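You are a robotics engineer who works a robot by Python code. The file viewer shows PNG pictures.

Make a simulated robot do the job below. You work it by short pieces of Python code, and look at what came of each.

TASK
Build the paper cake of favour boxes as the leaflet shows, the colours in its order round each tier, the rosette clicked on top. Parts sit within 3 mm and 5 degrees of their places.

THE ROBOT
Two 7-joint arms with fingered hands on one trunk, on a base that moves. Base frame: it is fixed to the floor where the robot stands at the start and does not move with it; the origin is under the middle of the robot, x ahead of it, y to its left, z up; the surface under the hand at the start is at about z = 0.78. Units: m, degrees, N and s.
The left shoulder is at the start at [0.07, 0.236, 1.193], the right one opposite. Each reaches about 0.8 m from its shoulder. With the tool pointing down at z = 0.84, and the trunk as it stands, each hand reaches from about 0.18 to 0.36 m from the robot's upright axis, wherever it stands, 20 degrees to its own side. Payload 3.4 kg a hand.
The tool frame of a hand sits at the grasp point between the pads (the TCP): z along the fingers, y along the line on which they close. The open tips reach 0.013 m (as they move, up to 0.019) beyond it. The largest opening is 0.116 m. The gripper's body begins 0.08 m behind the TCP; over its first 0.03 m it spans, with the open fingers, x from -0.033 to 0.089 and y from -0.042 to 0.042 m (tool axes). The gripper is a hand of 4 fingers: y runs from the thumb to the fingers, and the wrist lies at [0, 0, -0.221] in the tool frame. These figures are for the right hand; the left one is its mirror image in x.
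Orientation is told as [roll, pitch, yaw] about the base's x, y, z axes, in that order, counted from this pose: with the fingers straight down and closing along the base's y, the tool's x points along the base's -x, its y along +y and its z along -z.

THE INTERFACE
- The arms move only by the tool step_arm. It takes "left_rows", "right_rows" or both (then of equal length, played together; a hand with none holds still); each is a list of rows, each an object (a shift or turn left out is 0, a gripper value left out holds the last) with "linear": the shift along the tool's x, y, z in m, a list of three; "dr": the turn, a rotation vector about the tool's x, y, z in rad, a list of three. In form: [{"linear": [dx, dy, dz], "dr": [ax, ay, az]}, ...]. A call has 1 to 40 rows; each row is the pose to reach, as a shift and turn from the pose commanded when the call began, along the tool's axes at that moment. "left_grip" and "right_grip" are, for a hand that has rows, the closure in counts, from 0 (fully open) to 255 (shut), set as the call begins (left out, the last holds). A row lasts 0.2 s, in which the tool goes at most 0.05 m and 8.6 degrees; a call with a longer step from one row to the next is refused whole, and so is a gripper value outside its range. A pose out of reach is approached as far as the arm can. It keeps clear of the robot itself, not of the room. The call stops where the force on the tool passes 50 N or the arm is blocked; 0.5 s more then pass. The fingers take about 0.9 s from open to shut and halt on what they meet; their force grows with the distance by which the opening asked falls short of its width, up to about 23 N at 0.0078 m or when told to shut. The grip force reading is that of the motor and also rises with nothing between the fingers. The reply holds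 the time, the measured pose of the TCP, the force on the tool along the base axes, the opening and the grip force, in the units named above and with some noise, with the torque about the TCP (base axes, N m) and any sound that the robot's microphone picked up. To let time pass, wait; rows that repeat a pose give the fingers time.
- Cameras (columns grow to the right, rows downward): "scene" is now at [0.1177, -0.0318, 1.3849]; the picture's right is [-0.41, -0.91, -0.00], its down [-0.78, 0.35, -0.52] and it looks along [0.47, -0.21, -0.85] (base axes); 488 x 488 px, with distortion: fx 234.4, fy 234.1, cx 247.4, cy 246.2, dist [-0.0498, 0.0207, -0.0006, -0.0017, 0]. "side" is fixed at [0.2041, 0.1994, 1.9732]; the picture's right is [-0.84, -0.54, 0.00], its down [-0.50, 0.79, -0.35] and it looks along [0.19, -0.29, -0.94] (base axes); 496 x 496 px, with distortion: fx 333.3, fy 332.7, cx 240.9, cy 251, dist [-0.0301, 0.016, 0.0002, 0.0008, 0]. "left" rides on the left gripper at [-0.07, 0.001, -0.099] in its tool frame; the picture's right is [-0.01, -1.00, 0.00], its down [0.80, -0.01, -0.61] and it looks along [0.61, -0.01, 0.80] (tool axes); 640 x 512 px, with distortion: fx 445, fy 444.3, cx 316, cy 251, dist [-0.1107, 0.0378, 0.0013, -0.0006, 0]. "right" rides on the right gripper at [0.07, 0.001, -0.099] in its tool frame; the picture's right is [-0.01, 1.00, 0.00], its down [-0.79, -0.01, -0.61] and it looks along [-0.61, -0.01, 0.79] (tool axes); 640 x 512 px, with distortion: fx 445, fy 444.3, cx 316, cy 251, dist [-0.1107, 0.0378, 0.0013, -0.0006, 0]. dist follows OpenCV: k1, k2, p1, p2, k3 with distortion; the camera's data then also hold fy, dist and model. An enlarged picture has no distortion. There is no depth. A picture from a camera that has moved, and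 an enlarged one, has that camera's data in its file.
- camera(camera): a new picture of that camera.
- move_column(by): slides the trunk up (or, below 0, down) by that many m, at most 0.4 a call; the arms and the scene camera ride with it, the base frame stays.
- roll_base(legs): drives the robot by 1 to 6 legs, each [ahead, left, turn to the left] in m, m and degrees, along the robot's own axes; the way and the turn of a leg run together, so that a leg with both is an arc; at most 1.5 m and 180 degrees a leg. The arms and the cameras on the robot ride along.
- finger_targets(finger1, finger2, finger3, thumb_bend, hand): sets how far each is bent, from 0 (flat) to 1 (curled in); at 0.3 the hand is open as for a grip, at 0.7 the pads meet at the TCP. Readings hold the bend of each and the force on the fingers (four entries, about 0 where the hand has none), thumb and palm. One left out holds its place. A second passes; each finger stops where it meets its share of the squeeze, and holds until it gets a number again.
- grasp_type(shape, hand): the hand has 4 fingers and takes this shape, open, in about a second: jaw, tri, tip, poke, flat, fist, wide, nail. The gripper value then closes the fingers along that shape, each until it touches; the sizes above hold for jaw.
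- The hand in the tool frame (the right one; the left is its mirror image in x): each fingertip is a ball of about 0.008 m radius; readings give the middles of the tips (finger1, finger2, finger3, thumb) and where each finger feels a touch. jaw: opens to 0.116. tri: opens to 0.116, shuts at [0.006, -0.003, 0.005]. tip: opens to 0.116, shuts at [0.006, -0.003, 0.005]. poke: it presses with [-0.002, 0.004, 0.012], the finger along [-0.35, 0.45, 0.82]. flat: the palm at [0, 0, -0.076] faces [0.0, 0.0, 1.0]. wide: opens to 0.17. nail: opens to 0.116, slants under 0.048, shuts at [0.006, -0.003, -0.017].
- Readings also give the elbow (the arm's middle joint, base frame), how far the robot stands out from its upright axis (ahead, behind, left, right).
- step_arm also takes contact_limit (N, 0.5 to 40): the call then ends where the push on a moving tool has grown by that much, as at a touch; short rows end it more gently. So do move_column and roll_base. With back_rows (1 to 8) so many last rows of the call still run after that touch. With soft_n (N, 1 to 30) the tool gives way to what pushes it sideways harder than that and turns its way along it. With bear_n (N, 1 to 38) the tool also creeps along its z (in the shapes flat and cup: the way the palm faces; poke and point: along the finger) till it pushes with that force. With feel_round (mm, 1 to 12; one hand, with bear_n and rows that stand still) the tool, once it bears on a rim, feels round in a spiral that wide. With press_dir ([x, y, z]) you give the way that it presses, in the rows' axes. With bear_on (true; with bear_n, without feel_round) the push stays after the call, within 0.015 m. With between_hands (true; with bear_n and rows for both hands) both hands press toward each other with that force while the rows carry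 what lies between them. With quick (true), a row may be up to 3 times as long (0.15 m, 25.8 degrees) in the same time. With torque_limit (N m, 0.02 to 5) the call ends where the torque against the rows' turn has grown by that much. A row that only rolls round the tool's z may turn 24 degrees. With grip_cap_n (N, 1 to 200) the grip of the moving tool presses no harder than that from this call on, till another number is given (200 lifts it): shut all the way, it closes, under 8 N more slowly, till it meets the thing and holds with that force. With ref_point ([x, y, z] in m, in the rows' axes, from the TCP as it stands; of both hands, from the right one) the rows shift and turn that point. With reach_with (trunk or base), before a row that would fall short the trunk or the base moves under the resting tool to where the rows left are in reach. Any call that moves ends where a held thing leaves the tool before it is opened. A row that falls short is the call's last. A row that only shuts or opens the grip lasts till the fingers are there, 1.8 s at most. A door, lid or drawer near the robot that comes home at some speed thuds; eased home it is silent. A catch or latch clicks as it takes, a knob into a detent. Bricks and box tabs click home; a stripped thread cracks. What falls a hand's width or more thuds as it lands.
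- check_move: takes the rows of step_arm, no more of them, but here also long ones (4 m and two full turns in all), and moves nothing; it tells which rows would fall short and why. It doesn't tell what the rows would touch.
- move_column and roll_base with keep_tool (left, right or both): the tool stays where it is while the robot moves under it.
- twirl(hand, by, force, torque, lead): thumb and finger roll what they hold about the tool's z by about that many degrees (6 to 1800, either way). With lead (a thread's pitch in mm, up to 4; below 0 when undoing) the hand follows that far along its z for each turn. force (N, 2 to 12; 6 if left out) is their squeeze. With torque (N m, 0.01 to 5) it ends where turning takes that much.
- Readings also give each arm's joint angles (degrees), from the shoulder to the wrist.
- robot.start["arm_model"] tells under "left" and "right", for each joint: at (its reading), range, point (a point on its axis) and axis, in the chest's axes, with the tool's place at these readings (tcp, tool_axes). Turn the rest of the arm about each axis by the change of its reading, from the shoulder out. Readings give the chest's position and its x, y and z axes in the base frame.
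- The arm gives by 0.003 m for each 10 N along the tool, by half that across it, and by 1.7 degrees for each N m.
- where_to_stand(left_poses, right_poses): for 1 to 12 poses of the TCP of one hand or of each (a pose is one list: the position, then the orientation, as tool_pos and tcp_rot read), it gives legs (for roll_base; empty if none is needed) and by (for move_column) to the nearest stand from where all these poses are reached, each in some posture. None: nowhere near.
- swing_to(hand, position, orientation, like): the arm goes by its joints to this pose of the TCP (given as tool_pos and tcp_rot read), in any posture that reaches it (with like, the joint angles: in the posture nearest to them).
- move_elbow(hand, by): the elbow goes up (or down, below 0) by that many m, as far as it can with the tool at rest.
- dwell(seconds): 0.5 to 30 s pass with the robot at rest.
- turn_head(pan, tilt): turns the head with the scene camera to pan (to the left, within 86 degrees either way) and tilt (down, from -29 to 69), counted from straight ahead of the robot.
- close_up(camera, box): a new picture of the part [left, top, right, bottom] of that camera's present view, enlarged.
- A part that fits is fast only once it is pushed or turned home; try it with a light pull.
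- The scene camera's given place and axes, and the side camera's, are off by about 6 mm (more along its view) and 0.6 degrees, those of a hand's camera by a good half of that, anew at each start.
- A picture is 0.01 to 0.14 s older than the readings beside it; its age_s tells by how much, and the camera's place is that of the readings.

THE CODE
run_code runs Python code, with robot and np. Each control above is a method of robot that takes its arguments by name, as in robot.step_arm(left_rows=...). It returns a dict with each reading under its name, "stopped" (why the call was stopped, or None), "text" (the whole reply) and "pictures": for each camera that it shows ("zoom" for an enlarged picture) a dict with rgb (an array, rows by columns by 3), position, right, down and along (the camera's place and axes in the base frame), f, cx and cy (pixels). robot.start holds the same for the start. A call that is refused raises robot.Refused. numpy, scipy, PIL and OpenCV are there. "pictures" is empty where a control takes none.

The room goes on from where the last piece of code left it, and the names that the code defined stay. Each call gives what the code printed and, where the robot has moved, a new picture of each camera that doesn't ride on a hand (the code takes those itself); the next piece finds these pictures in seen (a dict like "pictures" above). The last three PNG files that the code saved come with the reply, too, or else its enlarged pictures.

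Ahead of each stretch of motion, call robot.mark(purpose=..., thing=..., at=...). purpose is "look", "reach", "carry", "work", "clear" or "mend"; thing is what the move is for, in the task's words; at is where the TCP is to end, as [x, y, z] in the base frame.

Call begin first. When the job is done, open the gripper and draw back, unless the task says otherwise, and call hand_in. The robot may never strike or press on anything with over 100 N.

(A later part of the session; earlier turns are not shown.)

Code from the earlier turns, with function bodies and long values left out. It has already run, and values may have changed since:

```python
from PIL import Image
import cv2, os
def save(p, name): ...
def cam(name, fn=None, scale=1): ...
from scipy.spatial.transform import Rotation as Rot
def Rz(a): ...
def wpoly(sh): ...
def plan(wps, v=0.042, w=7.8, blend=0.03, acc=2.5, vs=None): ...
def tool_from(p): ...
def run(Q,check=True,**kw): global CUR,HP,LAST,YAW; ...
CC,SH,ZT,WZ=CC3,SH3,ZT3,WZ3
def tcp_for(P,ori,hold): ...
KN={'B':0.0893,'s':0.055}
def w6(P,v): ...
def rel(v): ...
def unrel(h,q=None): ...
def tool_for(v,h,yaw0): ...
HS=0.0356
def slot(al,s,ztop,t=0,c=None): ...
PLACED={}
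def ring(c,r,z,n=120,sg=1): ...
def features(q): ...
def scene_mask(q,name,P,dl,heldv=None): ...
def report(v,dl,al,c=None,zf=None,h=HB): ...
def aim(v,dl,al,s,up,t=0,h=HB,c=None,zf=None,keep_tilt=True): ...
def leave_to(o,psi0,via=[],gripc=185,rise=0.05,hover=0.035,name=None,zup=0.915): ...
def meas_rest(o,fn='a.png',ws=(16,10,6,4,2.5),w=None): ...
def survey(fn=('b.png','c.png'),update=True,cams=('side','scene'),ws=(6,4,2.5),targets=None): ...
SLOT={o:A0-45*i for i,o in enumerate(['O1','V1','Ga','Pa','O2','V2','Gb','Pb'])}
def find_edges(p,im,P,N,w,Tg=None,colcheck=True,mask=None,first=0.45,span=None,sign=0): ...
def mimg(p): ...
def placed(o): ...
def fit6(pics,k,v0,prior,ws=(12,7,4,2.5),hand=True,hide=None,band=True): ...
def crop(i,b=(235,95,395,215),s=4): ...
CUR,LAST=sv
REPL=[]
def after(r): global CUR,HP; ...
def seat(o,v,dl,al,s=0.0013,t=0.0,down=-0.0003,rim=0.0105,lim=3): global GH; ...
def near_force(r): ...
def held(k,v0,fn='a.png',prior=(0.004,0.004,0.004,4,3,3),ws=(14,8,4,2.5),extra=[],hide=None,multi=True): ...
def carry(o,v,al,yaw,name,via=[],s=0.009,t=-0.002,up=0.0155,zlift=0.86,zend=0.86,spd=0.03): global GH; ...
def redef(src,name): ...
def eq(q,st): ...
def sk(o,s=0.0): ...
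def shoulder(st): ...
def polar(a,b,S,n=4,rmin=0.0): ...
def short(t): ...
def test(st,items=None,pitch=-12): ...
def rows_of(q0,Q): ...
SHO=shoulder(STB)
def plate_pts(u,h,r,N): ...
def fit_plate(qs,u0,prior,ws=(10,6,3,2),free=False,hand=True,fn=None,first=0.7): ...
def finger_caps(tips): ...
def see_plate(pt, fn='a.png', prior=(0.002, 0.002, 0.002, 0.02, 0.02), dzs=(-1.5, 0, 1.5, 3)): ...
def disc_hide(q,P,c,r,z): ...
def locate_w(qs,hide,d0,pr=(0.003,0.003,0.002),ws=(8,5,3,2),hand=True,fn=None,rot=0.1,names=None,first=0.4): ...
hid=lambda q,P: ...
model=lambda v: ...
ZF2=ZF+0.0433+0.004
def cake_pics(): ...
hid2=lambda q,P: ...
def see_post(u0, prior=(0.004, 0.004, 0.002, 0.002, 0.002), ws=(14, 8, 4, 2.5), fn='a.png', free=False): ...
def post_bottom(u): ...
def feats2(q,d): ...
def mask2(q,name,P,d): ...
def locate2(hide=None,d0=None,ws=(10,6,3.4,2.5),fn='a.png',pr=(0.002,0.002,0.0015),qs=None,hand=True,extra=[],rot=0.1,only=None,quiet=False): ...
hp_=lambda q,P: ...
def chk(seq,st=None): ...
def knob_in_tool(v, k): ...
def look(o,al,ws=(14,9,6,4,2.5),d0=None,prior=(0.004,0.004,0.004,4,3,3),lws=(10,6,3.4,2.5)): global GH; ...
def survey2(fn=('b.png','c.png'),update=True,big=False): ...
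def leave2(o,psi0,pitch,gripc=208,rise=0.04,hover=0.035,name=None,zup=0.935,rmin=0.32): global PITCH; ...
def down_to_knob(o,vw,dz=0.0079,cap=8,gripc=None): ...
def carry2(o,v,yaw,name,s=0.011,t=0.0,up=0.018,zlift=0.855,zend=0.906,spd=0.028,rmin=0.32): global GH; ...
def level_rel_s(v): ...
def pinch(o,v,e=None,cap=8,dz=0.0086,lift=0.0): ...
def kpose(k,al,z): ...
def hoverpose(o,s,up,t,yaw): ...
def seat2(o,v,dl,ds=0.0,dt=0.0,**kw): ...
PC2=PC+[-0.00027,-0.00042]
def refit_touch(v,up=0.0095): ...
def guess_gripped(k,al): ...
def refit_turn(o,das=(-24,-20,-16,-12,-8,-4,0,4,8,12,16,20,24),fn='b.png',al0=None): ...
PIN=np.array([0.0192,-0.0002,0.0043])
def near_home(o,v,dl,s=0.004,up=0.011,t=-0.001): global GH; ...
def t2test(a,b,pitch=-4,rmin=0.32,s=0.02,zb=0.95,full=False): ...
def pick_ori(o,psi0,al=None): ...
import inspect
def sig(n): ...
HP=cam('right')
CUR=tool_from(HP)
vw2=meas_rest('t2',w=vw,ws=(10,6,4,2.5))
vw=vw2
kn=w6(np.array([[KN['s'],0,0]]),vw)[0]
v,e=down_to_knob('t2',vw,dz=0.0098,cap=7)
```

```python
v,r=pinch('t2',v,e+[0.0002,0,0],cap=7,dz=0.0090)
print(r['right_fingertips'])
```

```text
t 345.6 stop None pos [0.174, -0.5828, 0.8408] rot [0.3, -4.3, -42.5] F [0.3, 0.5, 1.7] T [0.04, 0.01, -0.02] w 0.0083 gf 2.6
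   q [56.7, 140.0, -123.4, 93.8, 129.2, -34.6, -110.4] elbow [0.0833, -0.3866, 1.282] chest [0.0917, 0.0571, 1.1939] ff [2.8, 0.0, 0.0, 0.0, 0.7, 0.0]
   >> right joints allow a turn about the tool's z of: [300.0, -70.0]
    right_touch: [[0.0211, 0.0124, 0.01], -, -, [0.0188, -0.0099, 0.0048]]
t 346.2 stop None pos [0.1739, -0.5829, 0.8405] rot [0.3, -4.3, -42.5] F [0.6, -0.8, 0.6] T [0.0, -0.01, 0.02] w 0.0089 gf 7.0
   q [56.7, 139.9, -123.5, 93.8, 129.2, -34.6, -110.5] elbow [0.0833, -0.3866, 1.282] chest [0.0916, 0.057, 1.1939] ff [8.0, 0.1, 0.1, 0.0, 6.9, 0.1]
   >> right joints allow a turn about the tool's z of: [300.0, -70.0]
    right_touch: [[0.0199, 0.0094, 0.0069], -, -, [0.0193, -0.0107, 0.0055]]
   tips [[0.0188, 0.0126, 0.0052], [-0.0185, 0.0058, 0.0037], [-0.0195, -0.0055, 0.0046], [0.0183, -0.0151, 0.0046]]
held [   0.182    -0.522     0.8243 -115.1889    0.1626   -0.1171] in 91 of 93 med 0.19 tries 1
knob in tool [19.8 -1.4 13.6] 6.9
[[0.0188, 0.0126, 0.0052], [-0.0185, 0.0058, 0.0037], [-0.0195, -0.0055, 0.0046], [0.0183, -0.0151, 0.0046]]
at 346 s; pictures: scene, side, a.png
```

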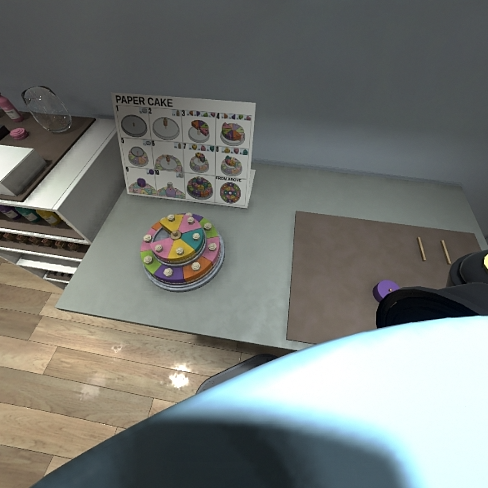

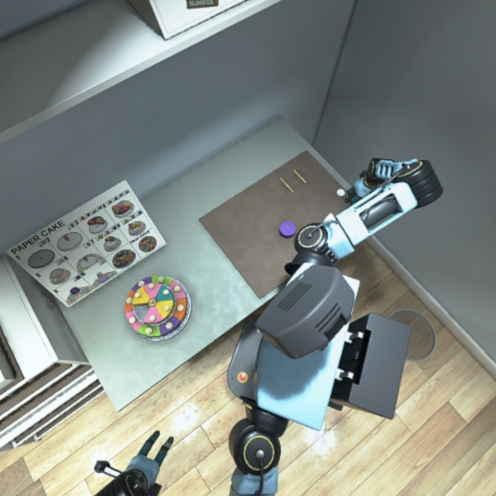

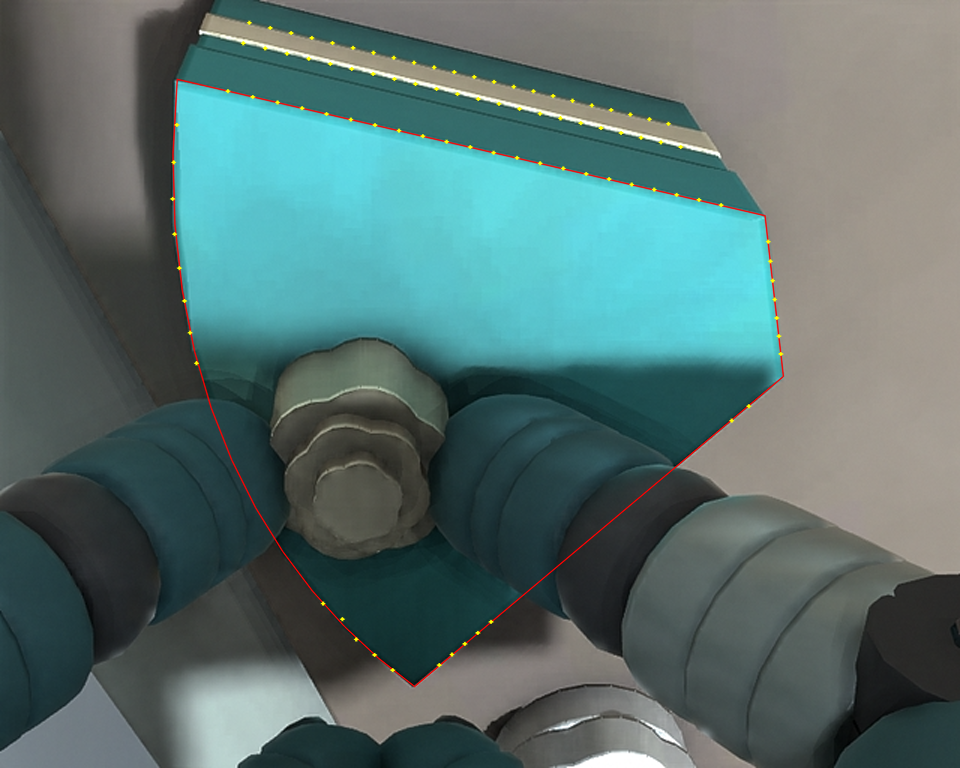

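```python
import re
print(REPL[-1][:1500])
for i,t in enumerate(REPL[-75:]):
    m=re.search(r'right[_ ]fingertips[^\n]*',t); f=re.search(r'right[_ ]finger forces[^\n]*',t); tt=re.search(r'right[_ ]touch[^\n]*',t); p=re.search(r'right_tool_pos[^\n]*',t)
    if tt and '[[' in tt.group(0): print(i, p.group(0)[15:45] if p else '', m.group(0)[17:130] if m else '', f.group(0)[20:70] if f else '', tt.group(0)[12:])
```

```text
0.0026], [0.0193, -0.077, -0.0033]]  [7.2, 9.2, 7.3, 0.1, 9.2, 0.0]  [[0.0167, 0.0708, -0.0051], [-0.0166, 0.0718, -0.0046], [-0.0169, -0.0698, -0.0052], [0.0175, -0.0709, -0.0054]]
28  [0.5799, 0.1671, 0.8468]  [[0.0191, 0.077, -0.0036], [-0.0185, 0.0775, -0.0032], [-0.0184, -0.0771, -0.0026], [0.0193, -0.077, -0.0033]]  [7.1, 9.2, 7.3, 0.0, 9.4, 0.1]  [[0.0174, 0.071, -0.0056], [-0.0172, 0.072, -0.0049], [-0.0169, -0.0704, -0.0052], [0.0174, -0.0714, -0.0047]]
31  [0.4967, -0.4917, 0.8191]  [[0.0191, 0.0203, 0.0046], [-0.0194, 0.0077, 0.0041], [-0.0192, -0.0059, 0.0046], [0.0195, -0.0207, 0.0049]]  [2.5, 0.0, 0.0, 0.1, 2.4, 0.0]  [[0.0188, 0.013, 0.0052], -, -, [0.0193, -0.0132, 0.0048]]
32  [0.4967, -0.4918, 0.8191]  [[0.0189, 0.0183, 0.0051], [-0.0197, 0.0058, 0.0042], [-0.0195, -0.0048, 0.005], [0.0193, -0.0192, 0.0046]]  [7.0, 0.1, 0.0, 0.0, 7.0, 0.1]  [[0.0193, 0.0128, 0.0055], -, -, [0.0193, -0.0126, 0.0036]]
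33  [0.5726, 0.1482, 0.9058]  [[0.0189, 0.0183, 0.0051], [-0.0197, 0.0058, 0.0042], [-0.0195, -0.0048, 0.005], [0.0193, -0.0192, 0.0046]]  [7.2, 0.0, 0.0, 0.0, 7.1, 0.1]  [[0.0195, 0.0137, 0.0047], -, -, [0.0191, -0.0123, 0.0031]]
34  [0.574, 0.1491, 0.8752]  [[0.0186, 0.0195, 0.0037], [-0.0197, 0.0058, 0.0042], [-0.0195, -0.0048, 0.005], [0.0193, -0.0192, 0.0046]]  [7.2, 0.0, 0.0, 0.0, 7.4, 0.1]  [[0.0191, 0.0131, 0.0039], -, -, [0.0192, -0.0126, 0.0035]]
38  [0.3141, -0.5549, 0.8377]  [[0.0187, 0.0146, 0.0036], [-0.0191, 0.0052, 0.0036], [-0.019, -0.0059, 0.0041], [0.019, -0.0142, 0.0045]]  [5.8, 0.0, 0.0, 0.0, 7.1, 0.0]  [[0.0178, 0.0098, 0.004], -, -, [0.0198, -0.0096, 0.006]]
39  [0.6483, 0.1544, 0.9085]  [[0.0187, 0.0146, 0.0036], [-0.0188, 0.0057, 0.0045], [-0.019, -0.0059, 0.0041], [0.0194, -0.0151, 0.0039]]  [3.1, 0.1, 0.1, 0.0, 3.2, 0.0]  [[0.0169, 0.0083, 0.0038], -, -, [0.0172, -0.0088, 0.0038]]
40  [0.6383, 0.1565, 0.8921]  [[0.0187, 0.0146, 0.0036], [-0.0188, 0.0057, 0.0045], [-0.019, -0.0059, 0.0041], [0.0191, -0.0145, 0.004]]  [3.4, 0.0, 0.0, 0.0, 3.3, 0.0]  [[0.0168, 0.0095, 0.0037], -, -, [0.0177, -0.009, 0.0048]]
42  [0.5186, -0.3961, 0.8447]  [[0.0192, 0.0219, 0.0038], [-0.0187, 0.0225, 0.0055], [-0.0185, -0.022, 0.0042], [0.0193, -0.0225, 0.0042]]  [2.1, 0.1, 0.0, 0.0, 0.0, 0.1]  [[0.0237, 0.025, 0.0139], -, -, -]
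43  [0.5183, -0.3962, 0.8447]  [[0.0189, 0.0155, 0.0034], [-0.0188, 0.0061, 0.0051], [-0.0187, -0.0063, 0.0045], [0.0187, -0.0151, 0.0044]]  [3.7, 0.0, 0.0, 0.0, 0.5, 0.0]  [[0.0234, 0.0158, 0.0119], -, -, [0.0182, -0.0094, 0.0053]]
44  [0.5181, -0.3965, 0.8444]  [[0.0191, 0.014, 0.0041], [-0.0187, 0.0057, 0.0036], [-0.0187, -0.0058, 0.0043], [0.0194, -0.0149, 0.0042]]  [8.0, 0.0, 0.0, 0.1, 5.8, 0.0]  [[0.0201, 0.0109, 0.0064], -, -, [0.0197, -0.0089, 0.0036]]
45  [0.517, -0.3952, 0.8557]  [[0.0194, 0.0164, 0.0046], [-0.0188, 0.0071, 0.0037], [-0.0189, -0.0067, 0.0039], [0.0197, -0.0149, 0.0048]]  [3.1, 0.0, 0.0, 0.0, 2.9, 0.0]  [[0.0193, 0.0092, 0.0049], -, -, [0.019, -0.0083, 0.005]]
46  [0.6501, -0.0351, 0.8608]  [[0.0194, 0.0164, 0.0046], [-0.0188, 0.0071, 0.0037], [-0.0183, -0.0068, 0.0043], [0.0197, -0.0149, 0.0048]]  [2.8, 0.1, 0.1, 0.1, 2.7, 0.1]  [[0.0198, 0.0086, 0.0046], -, -, [0.0181, -0.0087, 0.0054]]
47  [0.63, 0.1246, 0.9154]  [[0.0194, 0.0164, 0.0046], [-0.0188, 0.0071, 0.0037], [-0.0183, -0.0068, 0.0043], [0.0197, -0.0149, 0.0048]]  [2.7, 0.1, 0.0, 0.1, 2.7, 0.1]  [[0.019, 0.0093, 0.0045], -, -, [0.0174, -0.0093, 0.0049]]
48  [0.6275, 0.132, 0.8996]  [[0.0194, 0.0164, 0.0046], [-0.019, 0.0062, 0.0033], [-0.0183, -0.0068, 0.0043], [0.0197, -0.0149, 0.0048]]  [5.6, 0.0, 0.0, 0.0, 4.1, 0.0]  [[0.0206, 0.0118, 0.0089], -, -, [0.0181, -0.009, 0.0049]]
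50  [0.4077, -0.678, 0.8459]  [[0.0191, 0.0219, 0.0049], [-0.02, 0.0211, 0.0039], [-0.0188, -0.0225, 0.0041], [0.0192, -0.0209, 0.0046]]  [1.9, 0.0, 0.0, 0.1, 0.0, 0.0]  [[0.0228, 0.024, 0.0141], -, -, -]
51  [0.408, -0.6754, 0.8442]  [[0.0196, 0.0119, 0.0049], [-0.0194, 0.0053, 0.0045], [-0.0189, -0.0059, 0.0036], [0.0189, -0.0168, 0.0051]]  [8.1, 0.0, 0.2, 0.1, 6.6, 0.0]  [[0.0202, 0.0072, 0.0066], -, -, [0.0178, -0.0108, 0.0049]]
52  [0.5695, 0.0991, 0.9169]  [[0.0196, 0.0119, 0.0049], [-0.0193, 0.007, 0.0043], [-0.0191, -0.0068, 0.0037], [0.0179, -0.0165, 0.0043]]  [2.9, 0.0, 0.0, 0.1, 3.1, 0.1]  [[0.0188, 0.0052, 0.0062], -, -, [0.0176, -0.0109, 0.0051]]
53  [0.572, 0.1043, 0.912]  [[0.0196, 0.0119, 0.0049], [-0.0193, 0.007, 0.0043], [-0.0191, -0.0068, 0.0037], [0.0179, -0.0165, 0.0043]]  [3.0, 0.1, 0.1, 0.0, 3.4, 0.0]  [[0.0197, 0.0051, 0.0059], -, -, [0.0173, -0.0107, 0.0047]]
54  [0.5721, 0.1067, 0.9009]  [[0.0185, 0.0103, 0.0052], [-0.0193, 0.007, 0.0043], [-0.0191, -0.0068, 0.0037], [0.0179, -0.0165, 0.0043]]  [2.7, 0.0, 0.0, 0.1, 2.9, 0.0]  [[0.02, 0.0062, 0.0072], -, -, [0.0175, -0.0114, 0.0053]]
55  [0.5737, 0.1074, 0.902]  [[0.0185, 0.0103, 0.0052], [-0.0193, 0.007, 0.0043], [-0.0191, -0.0068, 0.0037], [0.0179, -0.0165, 0.0043]]  [2.9, 0.0, 0.0, 0.0, 3.3, 0.0]  [[0.018, 0.0052, 0.0067], -, -, [0.0183, -0.0112, 0.0047]]
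58  [0.4875, -0.2575, 0.8389]  [[0.0192, 0.0155, 0.0047], [-0.0191, 0.0099, 0.0043], [-0.0193, -0.0096, 0.0047], [0.0188, -0.0153, 0.0042]]  [0.5, 0.1, 0.1, 0.1, 3.6, 0.1]  [[0.0191, 0.0089, 0.0052], -, -, [0.0223, -0.0137, 0.0112]]
59  [0.4871, -0.2574, 0.8385]  [[0.0189, 0.0139, 0.0043], [-0.0197, 0.0055, 0.004], [-0.0191, -0.0054, 0.0023], [0.0188, -0.0153, 0.0042]]  [5.4, 0.0, 0.0, 0.1, 6.9, 0.0]  [[0.0188, 0.0095, 0.0042], -, -, [0.0203, -0.011, 0.0057]]
60  [0.5065, 0.177, 0.9131]  [[0.0198, 0.0159, 0.0047], [-0.0187, 0.0076, 0.0035], [-0.0195, -0.007, 0.0033], [0.0173, -0.0142, 0.0039]]  [2.5, 0.0, 0.0, 0.1, 2.6, 0.1]  [[0.0195, 0.0088, 0.0048], -, -, [0.0203, -0.009, 0.0057]]
61  [0.5202, 0.177, 0.9042]  [[0.0198, 0.0159, 0.0047], [-0.0187, 0.0076, 0.0035], [-0.0195, -0.007, 0.0033], [0.0173, -0.0142, 0.0039]]  [2.5, 0.0, 0.0, 0.0, 2.7, 0.1]  [[0.0188, 0.0089, 0.0047], -, -, [0.0206, -0.0091, 0.0055]]
62  [0.523, 0.1775, 0.8931]  [[0.019, 0.0155, 0.0052], [-0.0187, 0.0076, 0.0035], [-0.0191, -0.0066, 0.0025], [0.0173, -0.0142, 0.0039]]  [4.3, 0.0, 0.0, 0.0, 5.1, 0.0]  [[0.0189, 0.0091, 0.005], -, -, [0.0206, -0.0109, 0.008]]
66  [0.5172, -0.1769, 0.8377]  [[0.0187, 0.0136, 0.0041], [-0.0195, 0.0056, 0.0039], [-0.0191, -0.0059, 0.0041], [0.0178, -0.014, 0.0042]]  [5.9, 0.1, 0.0, 0.0, 7.7, 0.0]  [[0.0187, 0.0097, 0.0033], -, -, [0.0202, -0.0108, 0.0066]]
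67  [0.558, 0.23, 0.9117]  [[0.0187, 0.0136, 0.0041], [-0.0195, 0.0056, 0.0039], [-0.0191, -0.0059, 0.0041], [0.0178, -0.014, 0.0042]]  [5.6, 0.1, 0.0, 0.1, 5.6, 0.1]  [[0.0193, 0.008, 0.0045], -, -, [0.0191, -0.0094, 0.0043]]
68  [0.5584, 0.2225, 0.9034]  [[0.0187, 0.0136, 0.0041], [-0.0195, 0.0056, 0.0039], [-0.0191, -0.0059, 0.0041], [0.0178, -0.014, 0.0042]]  [5.6, 0.0, 0.0, 0.0, 5.6, 0.1]  [[0.0184, 0.0082, 0.0042], -, -, [0.0184, -0.0093, 0.0037]]
69  [0.5605, 0.2204, 0.8931]  [[0.0187, 0.0136, 0.0041], [-0.0195, 0.0056, 0.0039], [-0.0191, -0.0059, 0.0041], [0.0178, -0.014, 0.0042]]  [5.6, 0.0, 0.0, 0.0, 5.6, 0.1]  [[0.0187, 0.0074, 0.004], -, -, [0.0186, -0.0094, 0.0041]]
70  [0.5585, 0.2199, 0.8929]  [[0.0187, 0.0136, 0.0041], [-0.0195, 0.0056, 0.0039], [-0.0191, -0.0059, 0.0041], [0.0178, -0.014, 0.0042]]  [5.7, 0.1, 0.0, 0.1, 5.7, 0.1]  [[0.0193, 0.0077, 0.0041], -, -, [0.0193, -0.0091, 0.0036]]
72  [0.1744, -0.5832, 0.8392]  [[0.0181, 0.0208, 0.0041], [-0.0193, 0.0222, 0.0038], [-0.0189, -0.0219, 0.005], [0.0175, -0.022, 0.0056]]  [0.6, 0.0, 0.1, 0.0, 0.0, 0.1]  [[0.0227, 0.023, 0.0134], -, -, -]
73  [0.174, -0.5828, 0.8408]  [[0.0182, 0.0137, 0.0048], [-0.0187, 0.0082, 0.0053], [-0.0189, -0.0066, 0.0053], [0.0177, -0.0168, 0.0045]]  [2.8, 0.0, 0.0, 0.0, 0.7, 0.0]  [[0.0211, 0.0124, 0.01], -, -, [0.0188, -0.0099, 0.0048]]
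74  [0.1739, -0.5829, 0.8405]  [[0.0188, 0.0126, 0.0052], [-0.0185, 0.0058, 0.0037], [-0.0195, -0.0055, 0.0046], [0.0183, -0.0151, 0.0046]]  [8.0, 0.1, 0.1, 0.0, 6.9, 0.1]  [[0.0199, 0.0094, 0.0069], -, -, [0.0193, -0.0107, 0.0055]]
at 346 s; pictures: none, as the robot has not moved
```

```python
GH=level_rel_s(v)
def tp(k,al,zb,yaw): return tool_for(kpose(k,al,zb+HS),GH,yaw)
l=CUR.copy(); l[2]+=0.026
a1=tp((0.33,-0.49),-80,0.822,-10); a2=tp((0.49,-0.33),-32,0.822,40); a3=tp((0.54,-0.06),25,0.845,100)
hov=hoverpose('t2',0.014,0.042,0,142); u=hov.copy(); u[2]+=0.909-(ZF2+0.042)
for q in (l,a1,a2,a3,u,hov): print(np.round(q,4), np.linalg.norm(q[:2]-SHO).round(3))
Q1=plan([CUR,l,a1,a2,a3],vs=[0.014,0.026,0.028,0.028],w=6.0,blend=[0,0.018,0.08,0.1,0],acc=3); print(len(Q1))
print(short(robot.check_move(right_rows=rows_of(CUR,Q1))['text']))
print(chk([l,a1,a2,a3,u,hov]))
```

```text
[  0.1741  -0.5834   0.8653 -42.3979   0.3164  -4.3169] 0.427
[ 0.3494 -0.4911  0.8726 -7.209   0.3164 -4.3169] 0.362
[ 0.5038 -0.3163  0.8726 40.791   0.3164 -4.3169] 0.335
[ 0.536  -0.041   0.8956 97.791   0.3164 -4.3169] 0.348
[  0.5889   0.2396   0.9586 141.891    0.3164  -4.3169] 0.55
[  0.5889   0.2396   0.9359 141.891    0.3164  -4.3169] 0.55
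31
ok
every row is in reach
at 346 s; pictures: scene, side
```

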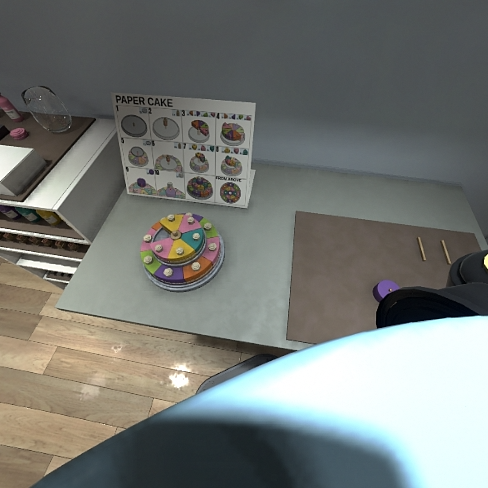

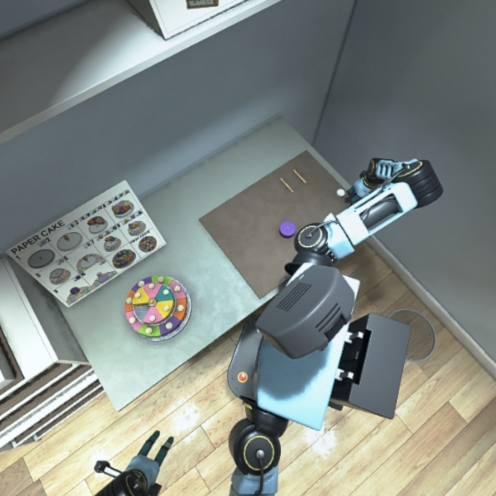

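```python
fin=slot(SLOT['t2'],0.001,ZF2+HS,0,PC2); robot.mark(purpose='carry',thing='small teal wedge box',at=tool_for(fin,GH,142)[:3].tolist())
r=run(Q1)
v=held('s',unrel(GH),'b.png',ws=(14,9,6,4,2.5)); g=rel(v); print('turned',np.round(np.degrees(Rot.from_matrix(GH[1].T@g[1]).as_rotvec()),2),'knob',np.round(knob_in_tool(v,'s')*1000,1), r['right_fingertips'])
```

```text
t 353.6 stop None pos [0.5366, -0.0413, 0.8952] rot [0.1, -4.3, 97.7] F [-0.6, 0.2, 0.4] T [0.04, -0.04, -0.01] w 0.0088 gf 7.4
   q [46.5, 51.8, -55.4, 116.7, 68.7, -95.6, -120.6] elbow [0.395, -0.3265, 1.0777] chest [0.0947, 0.0582, 1.1965] ff [6.8, 0.0, 0.0, 0.0, 6.8, 0.0]
   >> right joints allow a turn about the tool's z of: [300.0, -50.0]
    right_touch: [[0.018, 0.0073, 0.0045], -, -, [0.0194, -0.0095, 0.005]]
   rows 31 err mm [-0.1 -0.2 -0.2] deg [-0.02 -0.19  0.02]
held [ 0.4901 -0.0823  0.8794 24.1583  0.1843 -1.2523] in 94 of 94 med 0.17 tries 1
turned [ 0.25 -1.08 -0.81] knob [19.6 -1.3 13.4] [[0.0188, 0.0126, 0.0052], [-0.0185, 0.0058, 0.0037], [-0.0195, -0.0055, 0.0046], [0.0183, -0.0151, 0.0046]]
at 354 s; pictures: scene, side, b.png
```

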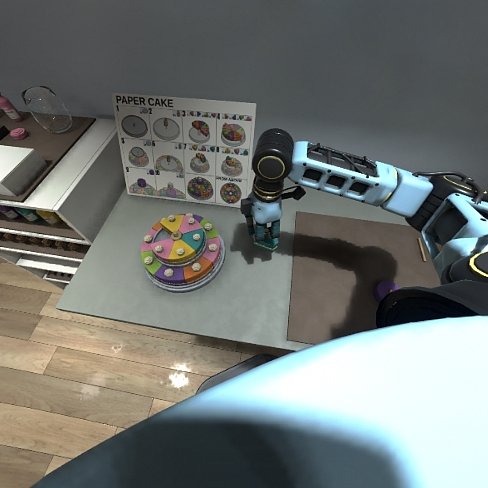

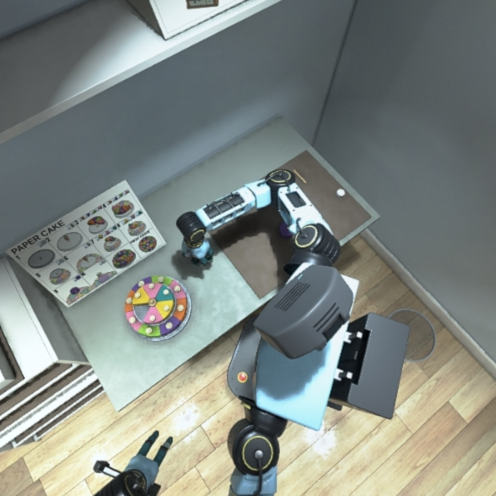

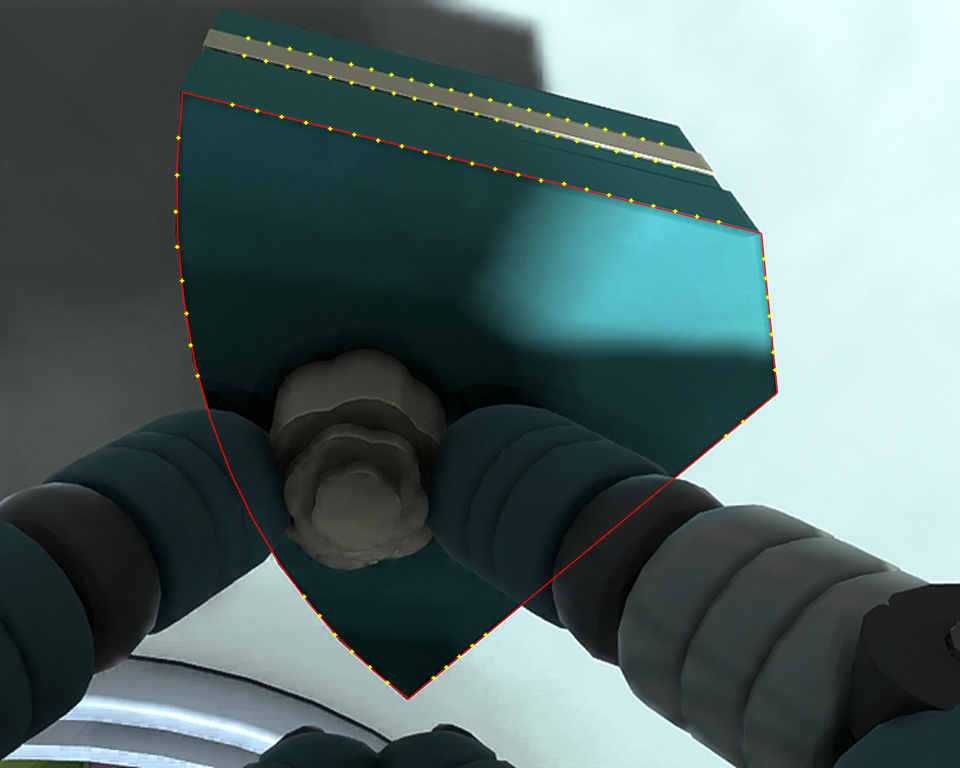

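```python
GH=level_rel_s(v)
hov=hoverpose('t2',0.011,0.042,0,142); u=hov.copy(); u[2]+=0.910-(ZF2+0.042)
m=CUR+(u-CUR)*0.38; m[2]=u[2]+0.001; m[4:]=u[4:]
Q=plan([CUR,m,u,hov],vs=[0.026,0.026,0.014],w=6,blend=[0,0.04,0.016,0],acc=3); print(len(Q))
for q in Q[:9]: w_=unrel(GH,q); print(np.round(w_[:4],3), np.round(np.linalg.norm(w6(wpoly(SH['s']),w_)[:,:2]-PC2,axis=1).min(),3), round(w_[2]-HS,3))
print(short(robot.check_move(right_rows=rows_of(CUR,Q))['text']))
```

```text
16
[ 0.491 -0.079  0.883 24.739] 0.195 0.847
[ 0.494 -0.07   0.889 26.481] 0.185 0.854
[ 0.5   -0.054  0.9   29.385] 0.167 0.865
[ 0.507 -0.035  0.914 32.894] 0.146 0.878
[ 0.514 -0.015  0.927 36.41 ] 0.125 0.891
[ 0.522  0.005  0.938 40.143] 0.102 0.902
[ 0.53   0.028  0.944 44.127] 0.078 0.908
[ 0.539  0.051  0.945 48.222] 0.053 0.91
[ 0.547  0.075  0.945 52.328] 0.028 0.91
ok
at 354 s; pictures: scene, side
```

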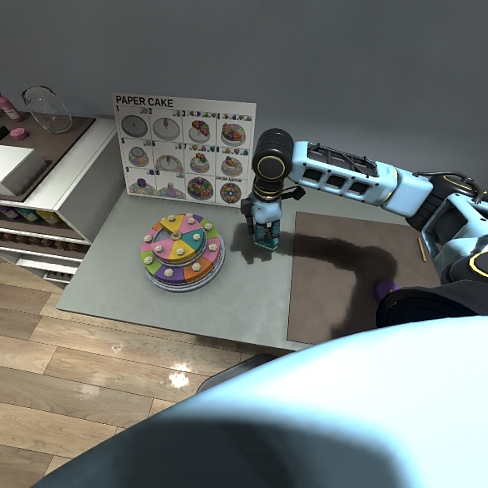

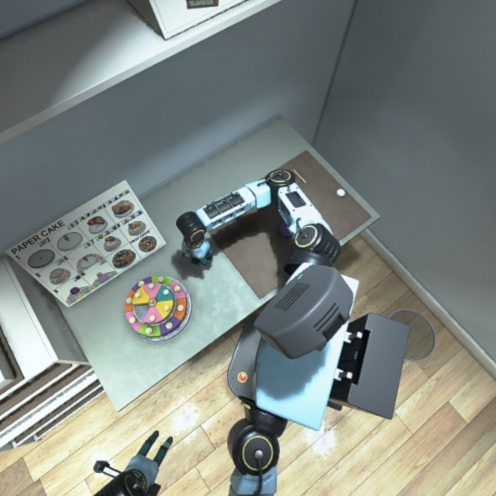

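```python
r=run(Q)
v,dl=look('t2',SLOT['t2'])
```

```text
t 357.3 stop None pos [0.5881, 0.2366, 0.9339] rot [0.4, -4.5, 142.5] F [0.8, -0.6, -0.8] T [0.0, 0.0, -0.02] w 0.0087 gf 7.1
   q [76.8, -8.5, -73.0, 48.1, 72.0, -94.1, -166.7] elbow [0.4489, -0.0379, 1.145] chest [0.0938, 0.0592, 1.1949] ff [7.4, 0.0, 0.0, 0.1, 7.5, 0.1]
   >> right joints allow a turn about the tool's z of: [350.0, 0.0]
    right_touch: [[0.0177, 0.0075, 0.0043], -, -, [0.0192, -0.0112, 0.0044]]
   rows 16 err mm [ 0.5  0.3 -1.9] deg [-0.12  0.28 -0.15]
held [ 0.5848  0.1756  0.9193 68.8851  0.879   0.2548] in 94 of 94 med 0.04 tries 1
   turned in the pinch [ 0.66  0.03 -0.12] knob [19.5 -1.6 13.5]
map->cam mm [ 2.2  -0.4  -0.61] deg [0.05 0.02 0.08] sd [0.08 0.03 0.14] P1 10/11 post top 22/35 peg 3/5 y2 10/15 t1 19/19 y1 26/30 p1 14/14
apex radial 11.5 tang 0.6 up 40.0 mm; turn -0.21 deg; tilt [0.88 0.25]
at 357 s; pictures: scene, side, b.png, a.png
```

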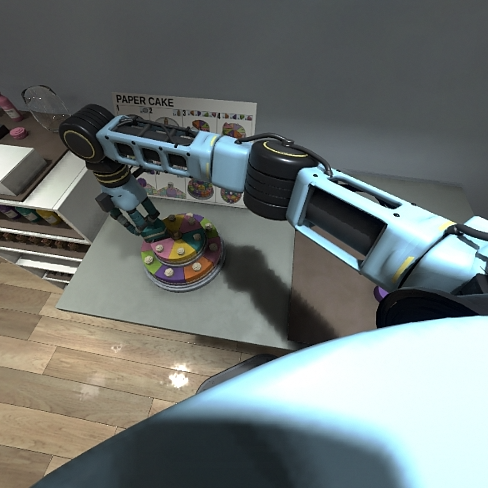

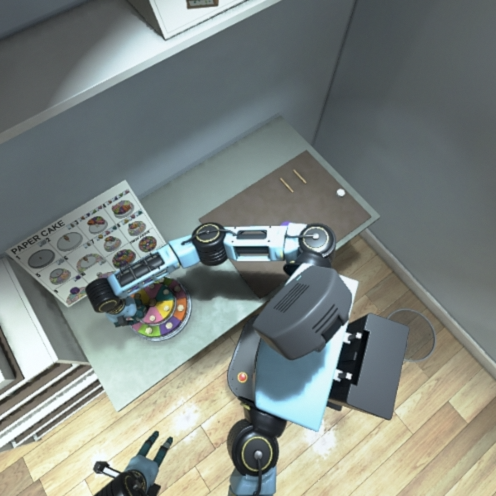

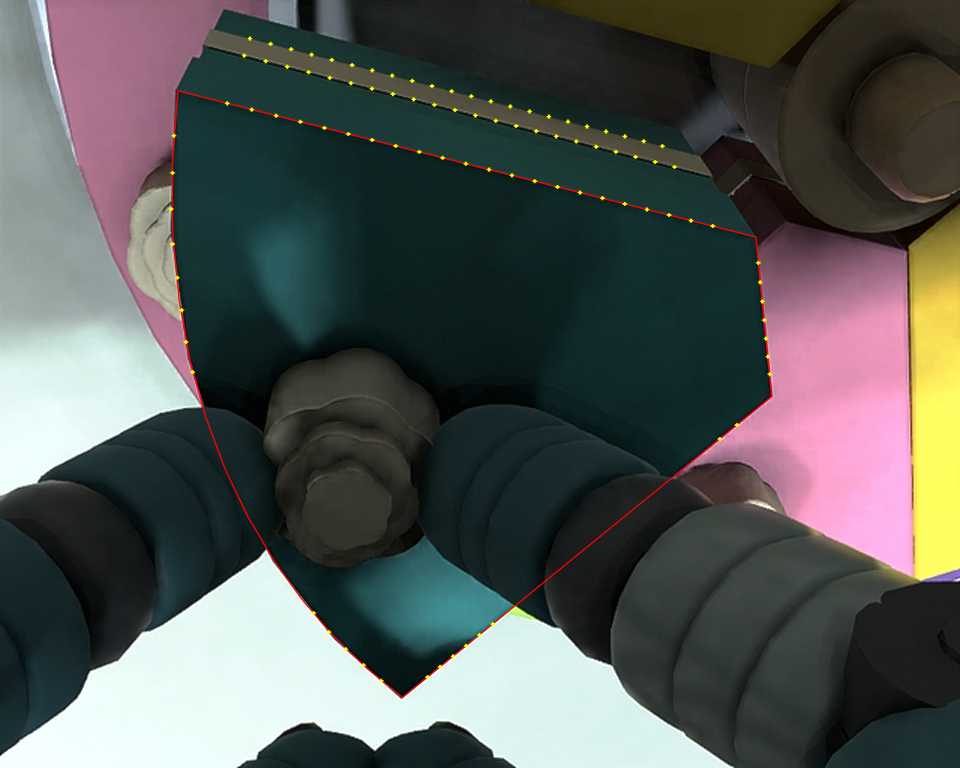

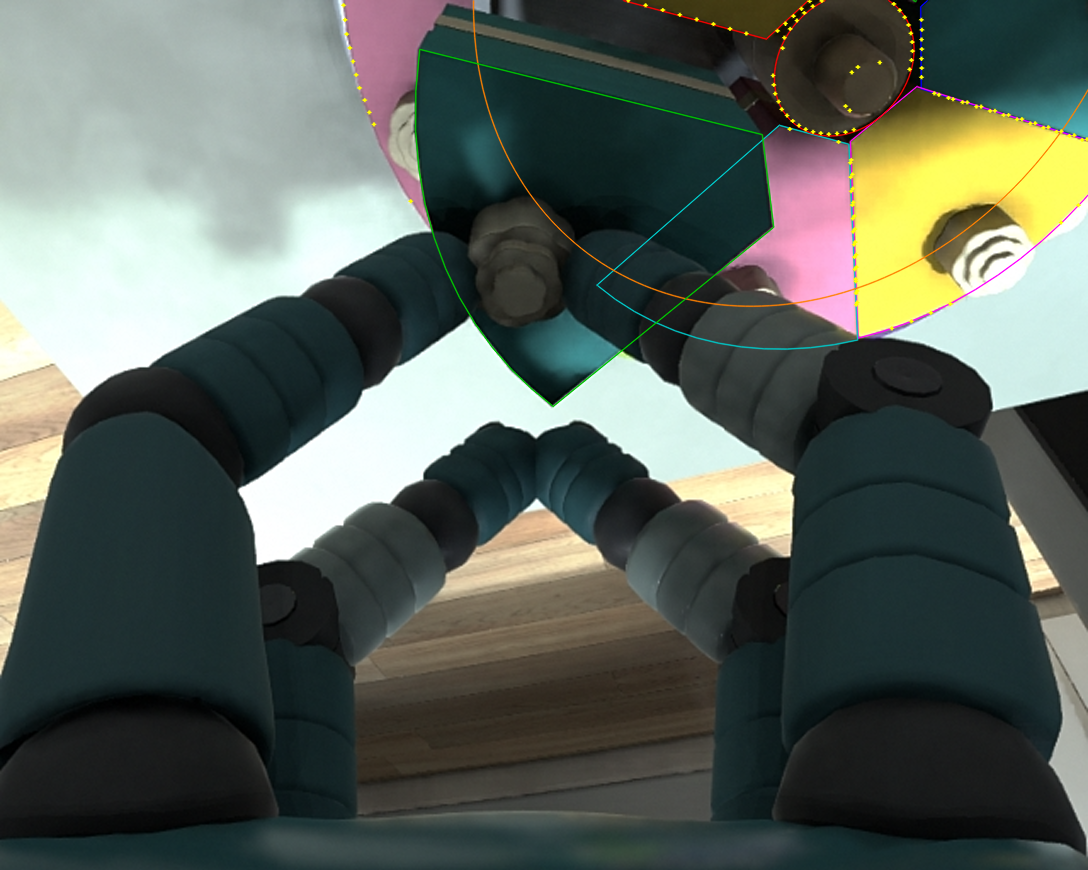

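```python
print(SH['s'])
for o in ['y2','p2','t1','y1','p1']:
    w_=PLACED[o]; print(o,np.round(Rz(SLOT[o]).T@np.r_[w_[:2]-PC2,0]*1000,2),round(w_[3]-SLOT[o],2))
def gaps(s,t,da=0):
    w_=slot(SLOT['t2']+da,s,0.88,t,PC2); P=w6(wpoly(SH['s']),w_)[:,:2]; out=[]
    for o in ('y2','p1'):
        Pn=w6(wpoly(SH['s']),PLACED[o])[:,:2].astype(np.float32)
        out.append(min(-cv2.pointPolygonTest((Pn*1000).reshape(-1,1,2),(float(x*1000),float(y*1000)),True) for x,y in P))
    return np.round(out,2)
for s in (0.0014,0.004,0.008):
    for t in (-0.0005,0,0.0005): print(s,t,gaps(s,t))
a=aim(v,dl,SLOT['t2'],0.006,0.012,0,keep_tilt=False,h=HS,c=PC2,zf=ZF2); b=aim(v,dl,SLOT['t2'],0.0014,0,0,keep_tilt=False,h=HS,c=PC2,zf=ZF2); print(a,b,CUR); print(chk([a,b]))
```

```text
[0.0137 0.0079 0.0584 0.0338 0.0674]
y2 [0.9  0.43 0.  ] -0.4
p2 [0.04 0.17 0.  ] -0.47
t1 [ 0.92 -1.27  0.  ] 0.36
y1 [ 0.45 -0.12  0.  ] -0.19
p1 [0.99 0.28 0.  ] -0.08
0.0014 -0.0005 [0.45 1.68]
0.0014 0 [0.88 1.33]
0.0014 0.0005 [1.32 0.98]
0.004 -0.0005 [1.77 3.14]
0.004 0 [2.2  2.71]
0.004 0.0005 [2.63 2.28]
0.008 -0.0005 [3.79 5.13]
0.008 0 [4.22 4.7 ]
0.008 0.0005 [4.65 4.27]
[  0.5864   0.2315   0.906  142.8463  -0.0907  -3.6675] [  0.5848   0.2272   0.894  142.8463  -0.0907  -3.6675] [  0.5883   0.2368   0.934  142.5947   0.4014  -4.4399]
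every row is in reach
at 357 s; pictures: scene, side
```

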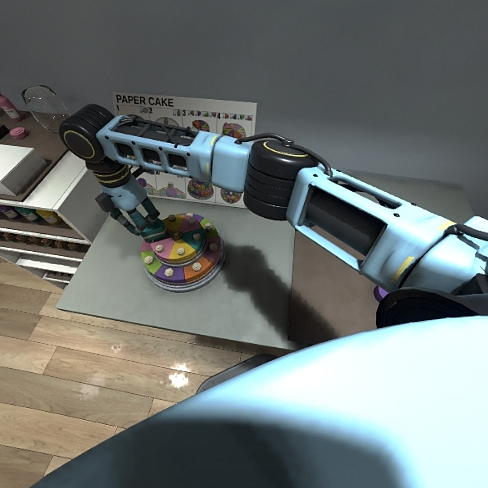

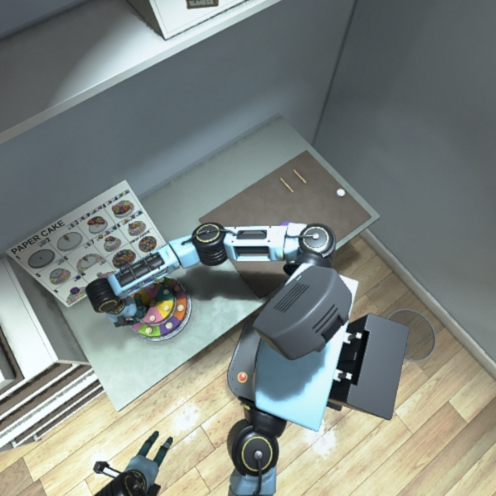

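```python
v,dl=near_home('t2',v,dl,s=0.0045,up=0.012,t=0.0002)
```

```text
t 359.1 stop None pos [0.5852, 0.2293, 0.9065] rot [-0.2, -3.7, 143.0] F [0.2, -0.3, -0.4] T [0.01, 0.0, 0.04] w 0.0087 gf 6.5
   q [73.5, -6.2, -74.5, 51.8, 70.1, -91.6, -165.9] elbow [0.4504, -0.0518, 1.1264] chest [0.0939, 0.0591, 1.1949] ff [7.4, 0.0, 0.0, 0.0, 7.4, 0.1]
   >> right joints allow a turn about the tool's z of: [350.0, 0.0]
    right_touch: [[0.0185, 0.0072, 0.0042], -, -, [0.0182, -0.01, 0.0047]]
   rows 7 err mm [0.  0.  0.1] deg [ 0.2  -0.08 -0.13]
held [ 0.5828  0.169   0.8912 69.2403  0.1171 -0.1652] in 57 of 58 med 0.03 tries 10
   turned in the pinch [ 0.01 -0.05 -0.05] knob [19.6 -1.7 13.4]
map->cam mm [ 1.51 -0.45 -0.85] deg [0.23 0.23 0.05] sd [0.06 0.02 0.11] O1 7/7 G1 22/22 P1 14/17 y2 24/24 post top 13/36 peg 2/5 p2 11/11 t1 19/19 y1 16/16 p1 9/9
apex radial 4.9 tang -0.5 up 12.2 mm; turn 0.14 deg; tilt [ 0.12 -0.17]
at 359 s; pictures: scene, side, b.png, a.png
```

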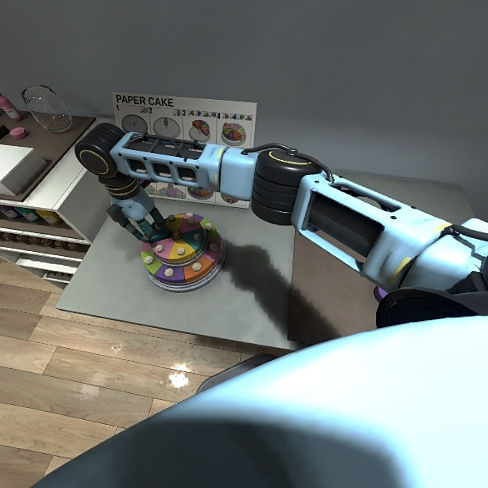

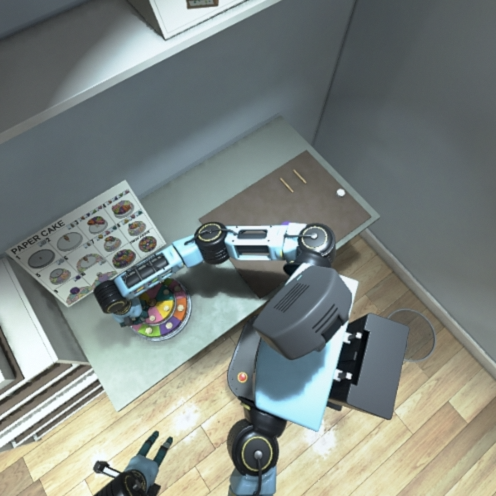

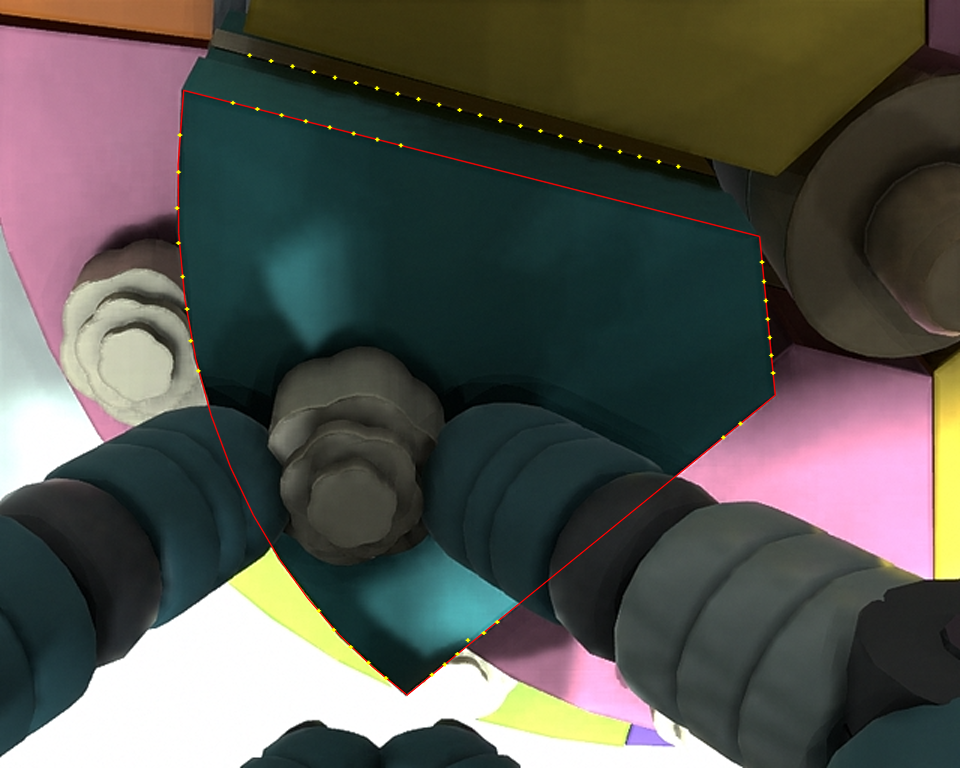

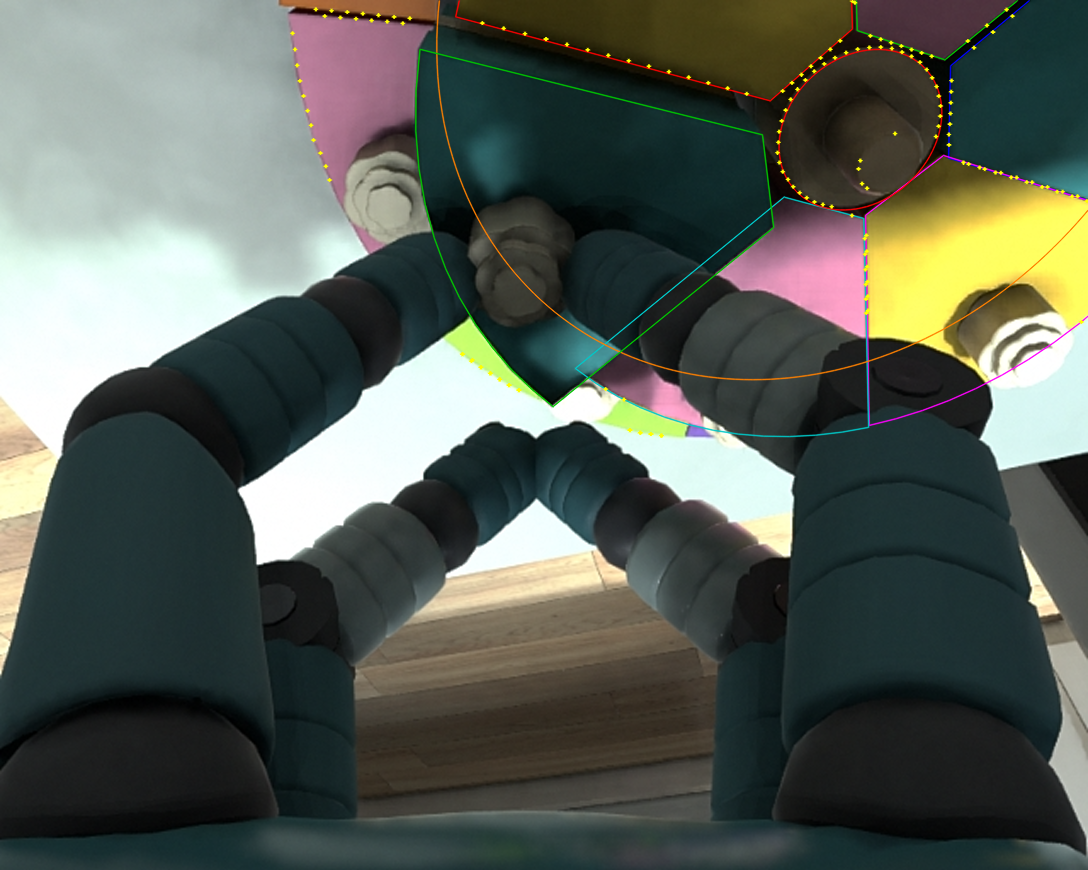

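```python
v,dl=seat('t2',v,dl,SLOT['t2'],s=0.0014,t=0.0001,down=-0.0004,rim=0.009)
```

```text
t 361.1 stop None pos [0.5837, 0.2274, 0.8931] rot [-0.1, -3.7, 143.0] F [-0.4, 0.2, 0.5] T [-0.01, -0.02, -0.02] w 0.0088 gf 7.4
   q [72.1, -5.4, -75.0, 52.7, 69.4, -90.6, -165.7] elbow [0.4533, -0.0569, 1.1182] chest [0.0937, 0.0591, 1.1949] ff [7.7, 0.0, 0.1, 0.1, 7.7, 0.0]
   >> right joints allow a turn about the tool's z of: [350.0, 0.0]
    right_touch: [[0.019, 0.0067, 0.0051], -, -, [0.0196, -0.0107, 0.0052]]
   rows 7 err mm [1.1 0.4 0.7] deg [ 0.05 -0.08 -0.14]
held [ 0.5821  0.1664  0.8792 69.1107 -0.193  -0.0485] in 50 of 50 med 0.07 tries 1
   turned in the pinch [-0.31  0.07 -0.03] knob [19.7 -1.7 13.4]
map->cam mm [ 2.84  0.56 -0.4 ] deg [ 0.1   0.15 -0.01] sd [0.05 0.02 0.11] rim out 5/5 O1 8/8 G1 10/10 P1 15/17 post top 11/16 peg 1/3 y2 7/8 p2 13/13 t1 18/19 y1 10/12 p1 3/3
apex radial 0.9 tang 0.1 up -0.3 mm; turn 0.01 deg; tilt [-0.19 -0.05]
at 361 s; pictures: scene, side, b.png, a.png
```

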